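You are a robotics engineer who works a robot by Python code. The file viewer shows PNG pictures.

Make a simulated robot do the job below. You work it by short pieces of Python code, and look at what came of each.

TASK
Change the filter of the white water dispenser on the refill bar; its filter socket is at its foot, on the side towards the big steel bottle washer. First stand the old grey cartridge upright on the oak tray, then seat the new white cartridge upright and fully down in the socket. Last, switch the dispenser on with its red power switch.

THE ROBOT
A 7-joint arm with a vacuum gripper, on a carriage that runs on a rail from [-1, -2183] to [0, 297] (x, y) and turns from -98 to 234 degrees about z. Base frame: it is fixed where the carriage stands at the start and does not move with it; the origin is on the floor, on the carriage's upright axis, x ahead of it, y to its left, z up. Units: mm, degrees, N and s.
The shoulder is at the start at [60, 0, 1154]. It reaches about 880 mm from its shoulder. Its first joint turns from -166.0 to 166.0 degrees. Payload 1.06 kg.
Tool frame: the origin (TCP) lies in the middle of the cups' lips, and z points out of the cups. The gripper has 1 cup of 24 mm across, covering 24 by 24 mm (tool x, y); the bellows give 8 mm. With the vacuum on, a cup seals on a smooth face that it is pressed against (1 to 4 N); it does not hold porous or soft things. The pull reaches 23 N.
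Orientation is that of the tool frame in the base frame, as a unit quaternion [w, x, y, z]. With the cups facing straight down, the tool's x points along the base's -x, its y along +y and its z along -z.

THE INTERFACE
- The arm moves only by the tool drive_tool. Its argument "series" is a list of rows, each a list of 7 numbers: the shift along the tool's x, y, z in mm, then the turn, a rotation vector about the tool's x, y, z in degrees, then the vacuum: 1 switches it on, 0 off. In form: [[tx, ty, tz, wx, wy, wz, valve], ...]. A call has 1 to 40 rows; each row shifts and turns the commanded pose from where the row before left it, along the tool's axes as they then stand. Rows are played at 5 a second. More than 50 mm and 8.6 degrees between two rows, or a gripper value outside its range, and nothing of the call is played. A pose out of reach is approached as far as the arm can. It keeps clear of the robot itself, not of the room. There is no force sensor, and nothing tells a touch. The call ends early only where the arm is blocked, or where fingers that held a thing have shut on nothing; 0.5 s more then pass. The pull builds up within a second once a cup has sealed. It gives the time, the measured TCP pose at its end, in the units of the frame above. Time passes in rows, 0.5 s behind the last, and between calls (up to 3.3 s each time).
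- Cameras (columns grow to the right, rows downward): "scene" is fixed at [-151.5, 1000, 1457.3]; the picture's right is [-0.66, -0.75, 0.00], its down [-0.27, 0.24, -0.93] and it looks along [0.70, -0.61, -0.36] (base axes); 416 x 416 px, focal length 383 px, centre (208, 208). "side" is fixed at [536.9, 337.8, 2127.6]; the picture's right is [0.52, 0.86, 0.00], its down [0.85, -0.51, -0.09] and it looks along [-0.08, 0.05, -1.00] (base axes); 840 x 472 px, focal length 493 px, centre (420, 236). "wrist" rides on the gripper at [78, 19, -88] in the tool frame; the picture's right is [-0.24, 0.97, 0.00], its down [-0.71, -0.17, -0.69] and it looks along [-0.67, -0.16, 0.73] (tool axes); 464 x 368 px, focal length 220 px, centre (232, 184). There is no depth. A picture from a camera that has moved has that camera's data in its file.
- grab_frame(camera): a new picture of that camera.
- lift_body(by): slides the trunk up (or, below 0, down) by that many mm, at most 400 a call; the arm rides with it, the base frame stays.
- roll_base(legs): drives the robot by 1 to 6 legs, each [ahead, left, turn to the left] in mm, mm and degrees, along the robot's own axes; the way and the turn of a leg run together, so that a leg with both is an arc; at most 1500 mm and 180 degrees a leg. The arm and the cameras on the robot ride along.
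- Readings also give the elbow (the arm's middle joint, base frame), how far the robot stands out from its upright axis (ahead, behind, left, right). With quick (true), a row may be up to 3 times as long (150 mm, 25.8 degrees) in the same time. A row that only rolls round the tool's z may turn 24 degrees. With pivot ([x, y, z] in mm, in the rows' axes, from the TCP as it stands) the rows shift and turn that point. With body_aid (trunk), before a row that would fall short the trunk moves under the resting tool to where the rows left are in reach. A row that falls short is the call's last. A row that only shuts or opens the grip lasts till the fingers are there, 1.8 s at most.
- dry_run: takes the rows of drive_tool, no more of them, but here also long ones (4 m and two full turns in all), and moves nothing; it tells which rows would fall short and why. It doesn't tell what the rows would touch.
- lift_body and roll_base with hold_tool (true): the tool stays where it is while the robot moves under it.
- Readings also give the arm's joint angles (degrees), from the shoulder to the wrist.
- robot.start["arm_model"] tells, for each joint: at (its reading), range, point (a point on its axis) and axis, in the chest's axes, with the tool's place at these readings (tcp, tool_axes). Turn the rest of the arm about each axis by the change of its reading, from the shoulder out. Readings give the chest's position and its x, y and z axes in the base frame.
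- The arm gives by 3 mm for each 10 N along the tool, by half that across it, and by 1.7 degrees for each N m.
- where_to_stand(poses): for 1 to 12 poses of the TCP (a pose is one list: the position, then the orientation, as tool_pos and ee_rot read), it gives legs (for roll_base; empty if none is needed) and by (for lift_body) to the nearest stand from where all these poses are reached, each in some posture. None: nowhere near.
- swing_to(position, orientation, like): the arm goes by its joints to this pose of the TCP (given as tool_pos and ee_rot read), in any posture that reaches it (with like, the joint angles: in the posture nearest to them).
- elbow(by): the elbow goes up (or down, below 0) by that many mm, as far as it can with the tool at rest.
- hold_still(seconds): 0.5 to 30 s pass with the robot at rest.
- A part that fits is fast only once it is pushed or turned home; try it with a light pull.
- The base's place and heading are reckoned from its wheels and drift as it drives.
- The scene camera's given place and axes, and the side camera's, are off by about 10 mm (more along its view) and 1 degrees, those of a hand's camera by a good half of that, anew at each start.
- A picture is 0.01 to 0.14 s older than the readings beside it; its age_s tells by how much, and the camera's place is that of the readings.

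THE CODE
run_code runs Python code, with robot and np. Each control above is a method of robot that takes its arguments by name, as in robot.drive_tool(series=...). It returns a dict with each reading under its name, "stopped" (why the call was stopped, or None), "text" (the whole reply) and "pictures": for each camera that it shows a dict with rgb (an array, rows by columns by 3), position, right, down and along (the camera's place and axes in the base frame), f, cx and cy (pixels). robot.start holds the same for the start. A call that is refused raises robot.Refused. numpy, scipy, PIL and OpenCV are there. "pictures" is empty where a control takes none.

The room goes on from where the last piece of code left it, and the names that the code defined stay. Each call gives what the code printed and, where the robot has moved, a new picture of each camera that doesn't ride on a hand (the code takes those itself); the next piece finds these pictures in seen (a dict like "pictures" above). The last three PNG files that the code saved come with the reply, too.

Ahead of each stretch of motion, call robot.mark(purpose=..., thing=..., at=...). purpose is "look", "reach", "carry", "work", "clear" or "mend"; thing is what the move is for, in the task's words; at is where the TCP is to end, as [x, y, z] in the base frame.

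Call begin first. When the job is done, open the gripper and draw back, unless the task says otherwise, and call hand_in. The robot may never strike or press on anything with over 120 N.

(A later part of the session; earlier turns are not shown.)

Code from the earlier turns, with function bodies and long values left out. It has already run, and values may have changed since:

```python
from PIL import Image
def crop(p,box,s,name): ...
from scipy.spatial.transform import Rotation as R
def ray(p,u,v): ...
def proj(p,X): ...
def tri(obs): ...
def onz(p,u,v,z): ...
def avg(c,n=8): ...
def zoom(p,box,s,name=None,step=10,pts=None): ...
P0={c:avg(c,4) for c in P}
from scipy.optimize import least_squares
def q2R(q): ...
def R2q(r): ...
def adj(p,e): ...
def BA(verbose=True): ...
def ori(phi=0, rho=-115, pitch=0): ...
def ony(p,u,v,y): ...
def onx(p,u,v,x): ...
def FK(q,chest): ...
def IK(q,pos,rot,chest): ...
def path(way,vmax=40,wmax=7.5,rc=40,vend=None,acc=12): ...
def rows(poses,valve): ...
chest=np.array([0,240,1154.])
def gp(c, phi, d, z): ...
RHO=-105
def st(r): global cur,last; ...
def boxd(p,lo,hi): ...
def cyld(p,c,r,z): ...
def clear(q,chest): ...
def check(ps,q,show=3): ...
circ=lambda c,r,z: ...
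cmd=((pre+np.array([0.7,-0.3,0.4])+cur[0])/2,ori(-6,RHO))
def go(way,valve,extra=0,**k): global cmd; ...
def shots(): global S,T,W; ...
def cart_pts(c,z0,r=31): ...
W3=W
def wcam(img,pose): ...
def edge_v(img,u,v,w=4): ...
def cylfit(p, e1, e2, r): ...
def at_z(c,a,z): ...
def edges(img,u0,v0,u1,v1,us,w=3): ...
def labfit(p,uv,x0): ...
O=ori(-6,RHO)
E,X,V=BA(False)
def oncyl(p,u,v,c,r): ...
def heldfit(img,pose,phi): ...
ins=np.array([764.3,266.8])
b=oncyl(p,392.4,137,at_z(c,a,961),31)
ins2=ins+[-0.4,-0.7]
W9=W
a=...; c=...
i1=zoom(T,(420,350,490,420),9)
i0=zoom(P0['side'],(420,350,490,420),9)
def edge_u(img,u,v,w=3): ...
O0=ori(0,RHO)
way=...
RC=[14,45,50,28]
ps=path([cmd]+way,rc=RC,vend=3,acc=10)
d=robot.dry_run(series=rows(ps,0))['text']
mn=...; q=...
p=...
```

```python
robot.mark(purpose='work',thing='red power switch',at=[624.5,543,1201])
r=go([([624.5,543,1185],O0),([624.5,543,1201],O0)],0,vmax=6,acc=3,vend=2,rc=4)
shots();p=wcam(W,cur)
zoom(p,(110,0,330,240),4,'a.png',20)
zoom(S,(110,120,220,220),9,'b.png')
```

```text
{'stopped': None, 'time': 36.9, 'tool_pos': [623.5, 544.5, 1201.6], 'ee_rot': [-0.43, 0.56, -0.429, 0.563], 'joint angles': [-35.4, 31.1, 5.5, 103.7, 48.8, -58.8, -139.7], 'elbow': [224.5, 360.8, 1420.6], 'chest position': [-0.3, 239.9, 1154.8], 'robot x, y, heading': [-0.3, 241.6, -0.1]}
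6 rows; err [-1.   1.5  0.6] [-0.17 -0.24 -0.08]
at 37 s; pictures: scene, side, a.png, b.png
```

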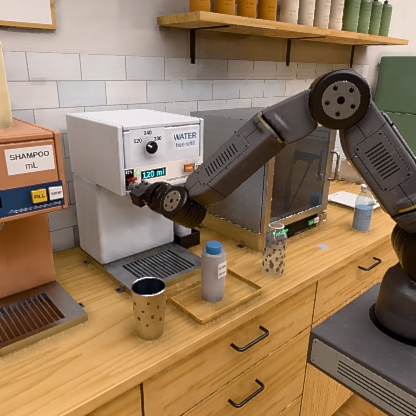

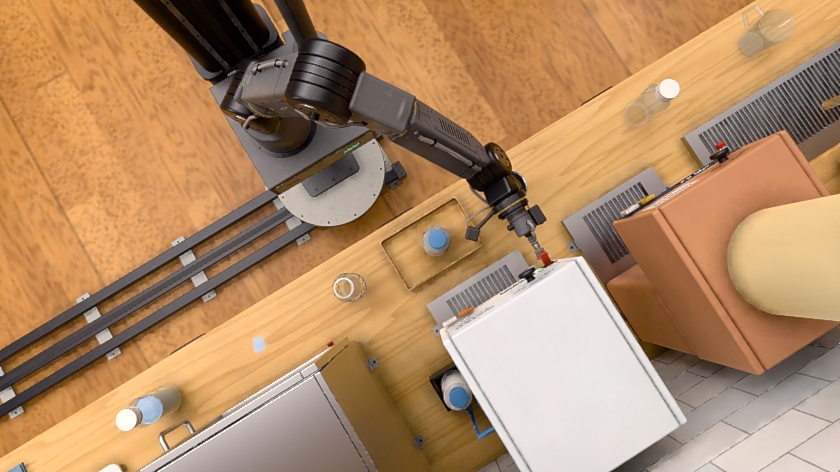

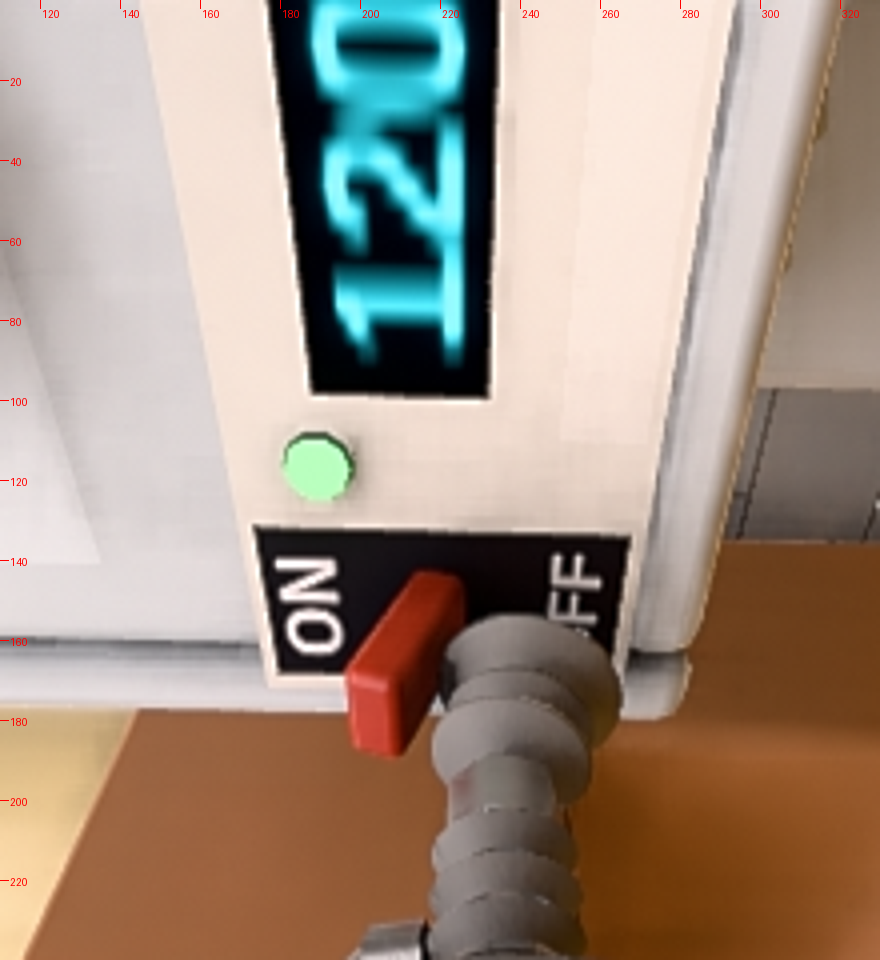

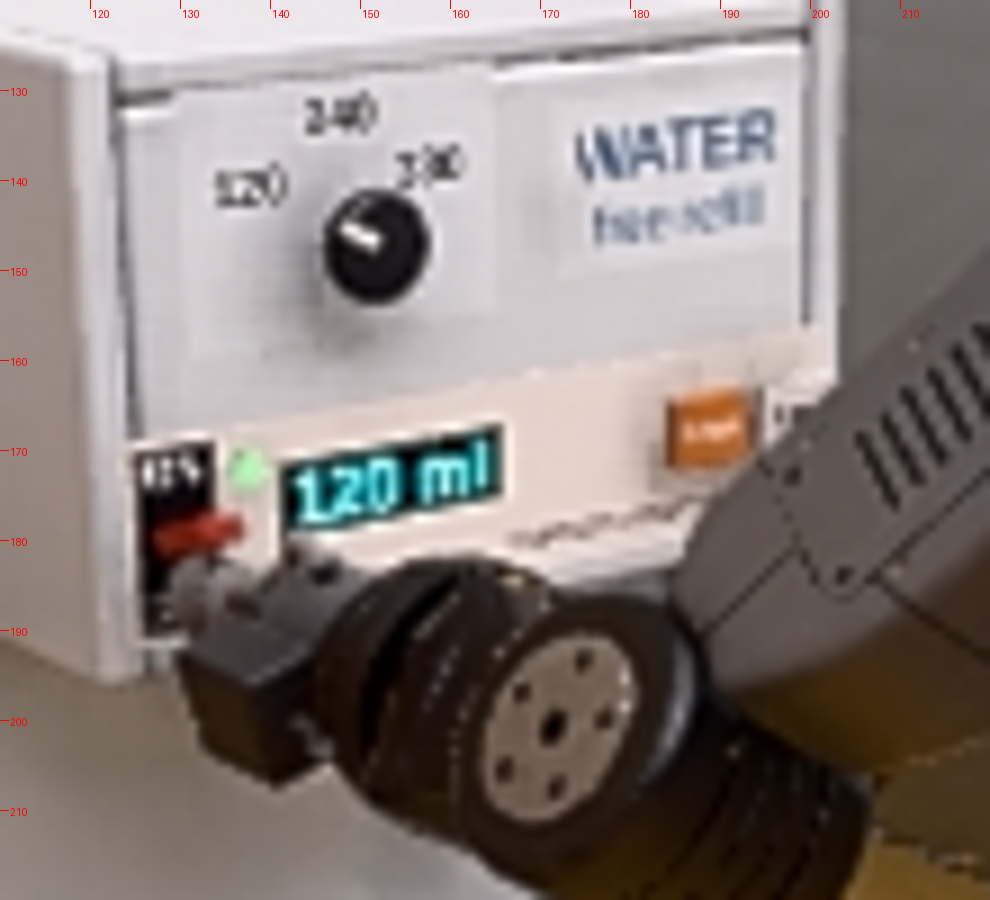

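```python
way=[([595,543,1195],O0),([490,560,1240],O0)]
ps=path([cmd]+way,rc=20);check(ps,np.array(last['joint angles']),3)
d=robot.dry_run(series=rows(ps,0))['text'];print(d)
if d.startswith('every'):
    robot.mark(purpose='clear',thing='red power switch',at=[490,560,1240])
    r=go(way,0,rc=20)
shots()
Image.fromarray(np.hstack([np.array(zoom(x,(100,110,300,350),4,step=20)) for x in(P0['scene'],S)])).save('a.png')
Image.fromarray(np.hstack([np.array(zoom(x,(320,160,570,440),3,step=20)) for x in(P0['side'],T)])).save('b.png')
zoom(W,(0,0,464,368),2,'c.png',40)
```

```text
[ 624.  543. 1201.] [ -35.   31.    5.  104.   49.  -58. -139.] {'head': 4, 'switch': -13}
  [ 571.  547. 1205.] [ -38.   26.    7.  112.   52.  -63. -139.] {'switch': 33}
  [ 499.  559. 1236.] [ -43.   17.   11.  119.   60.  -68. -144.] {}
  [ 490.  560. 1240.] [ -44.   16.   12.  120.   61.  -68. -145.] {}
{'head': 4, 'washer': 315, 'glass': 264, 'cup': 135, 'counter': 238, 'plat': 272, 'shampoo': 125, 'col': 164, 'old': 121, 'nozzle': 96, 'switch': -13, 'socket': 344}
every row is in reach
{'stopped': None, 'time': 38.6, 'tool_pos': [490.0, 560.5, 1239.3], 'ee_rot': [-0.43, 0.561, -0.428, 0.563], 'joint angles': [-44.4, 16.2, 11.0, 119.9, 61.4, -68.5, -144.7], 'elbow': [146.8, 335.6, 1460.9], 'chest position': [-0.2, 239.9, 1154.8], 'robot x, y, heading': [-0.3, 241.6, -0.1]}
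7 rows; err [ 0.   0.5 -0.7] [-0.29 -0.23  0.03]
at 39 s; pictures: scene, side, a.png, b.png, c.png
```

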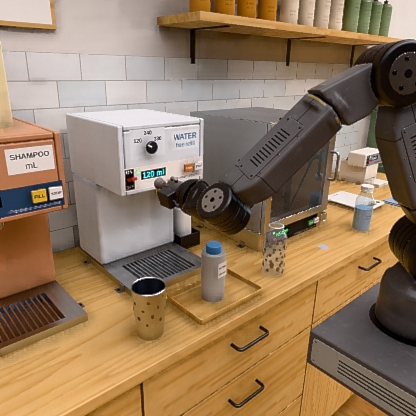

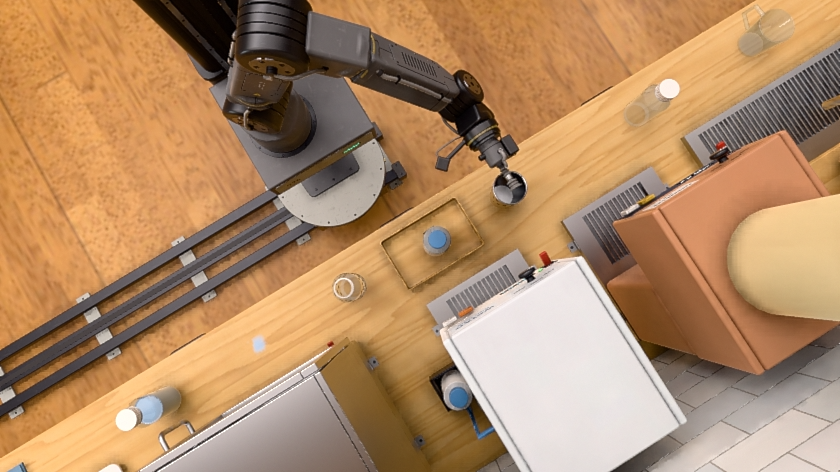

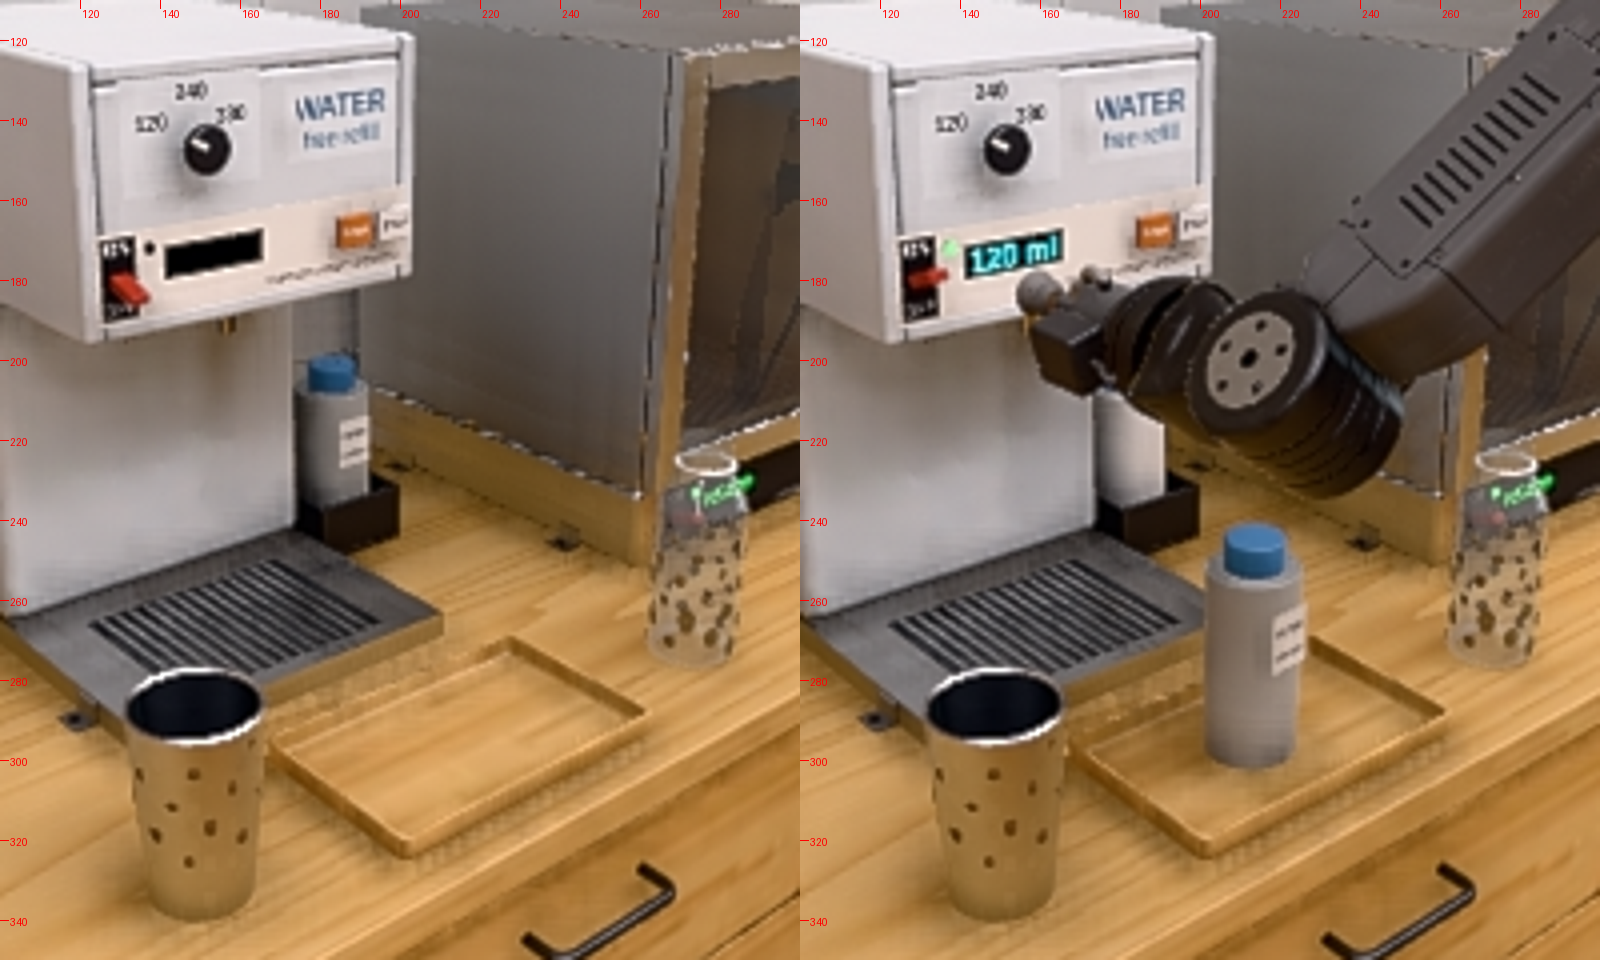

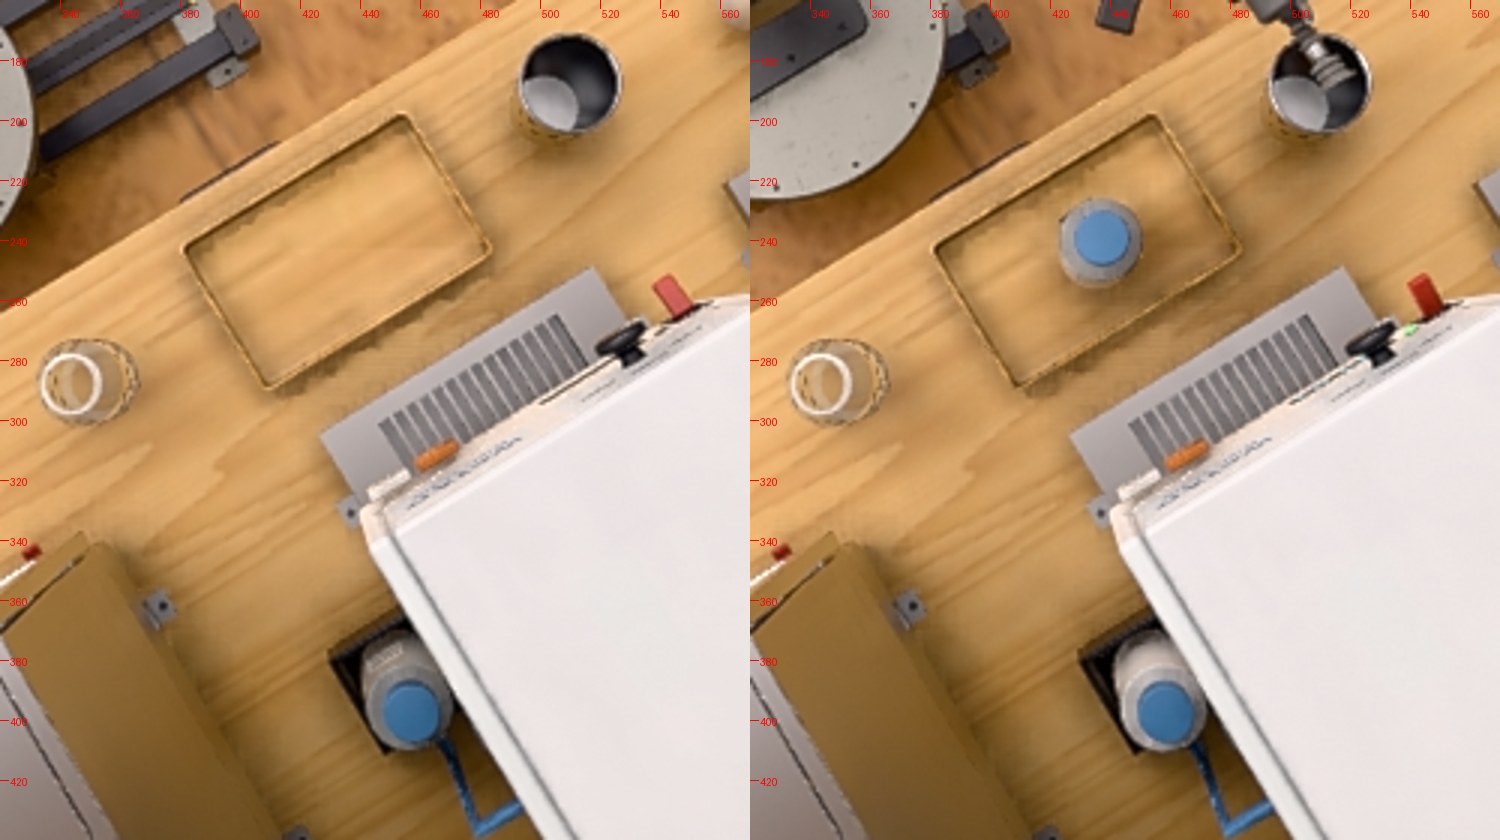

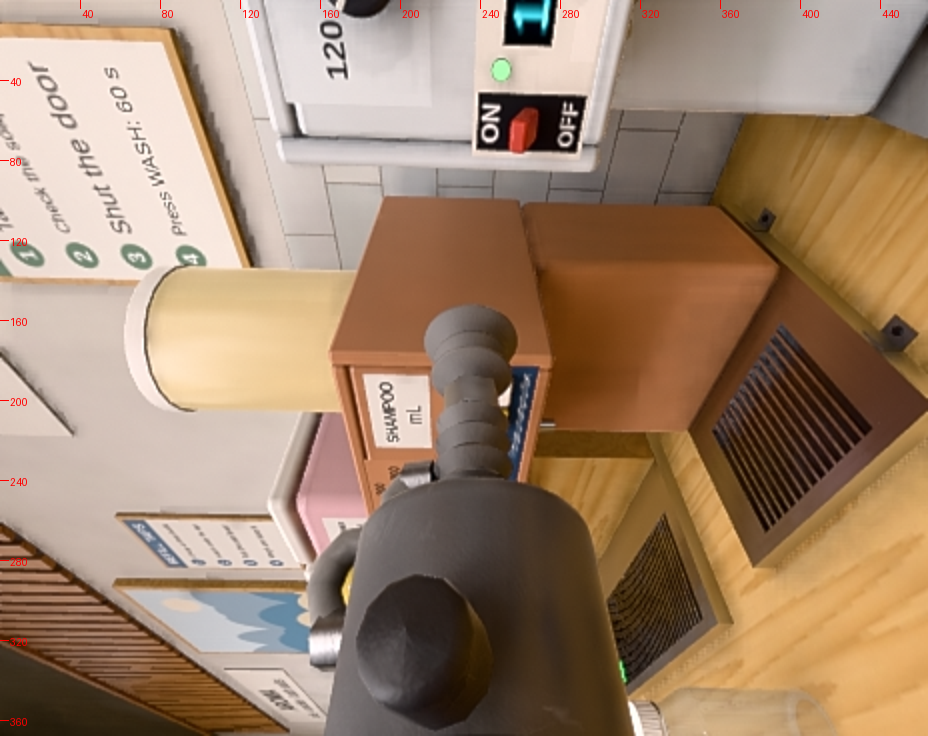

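Request:
hand_in()

```text
Handed in.
```

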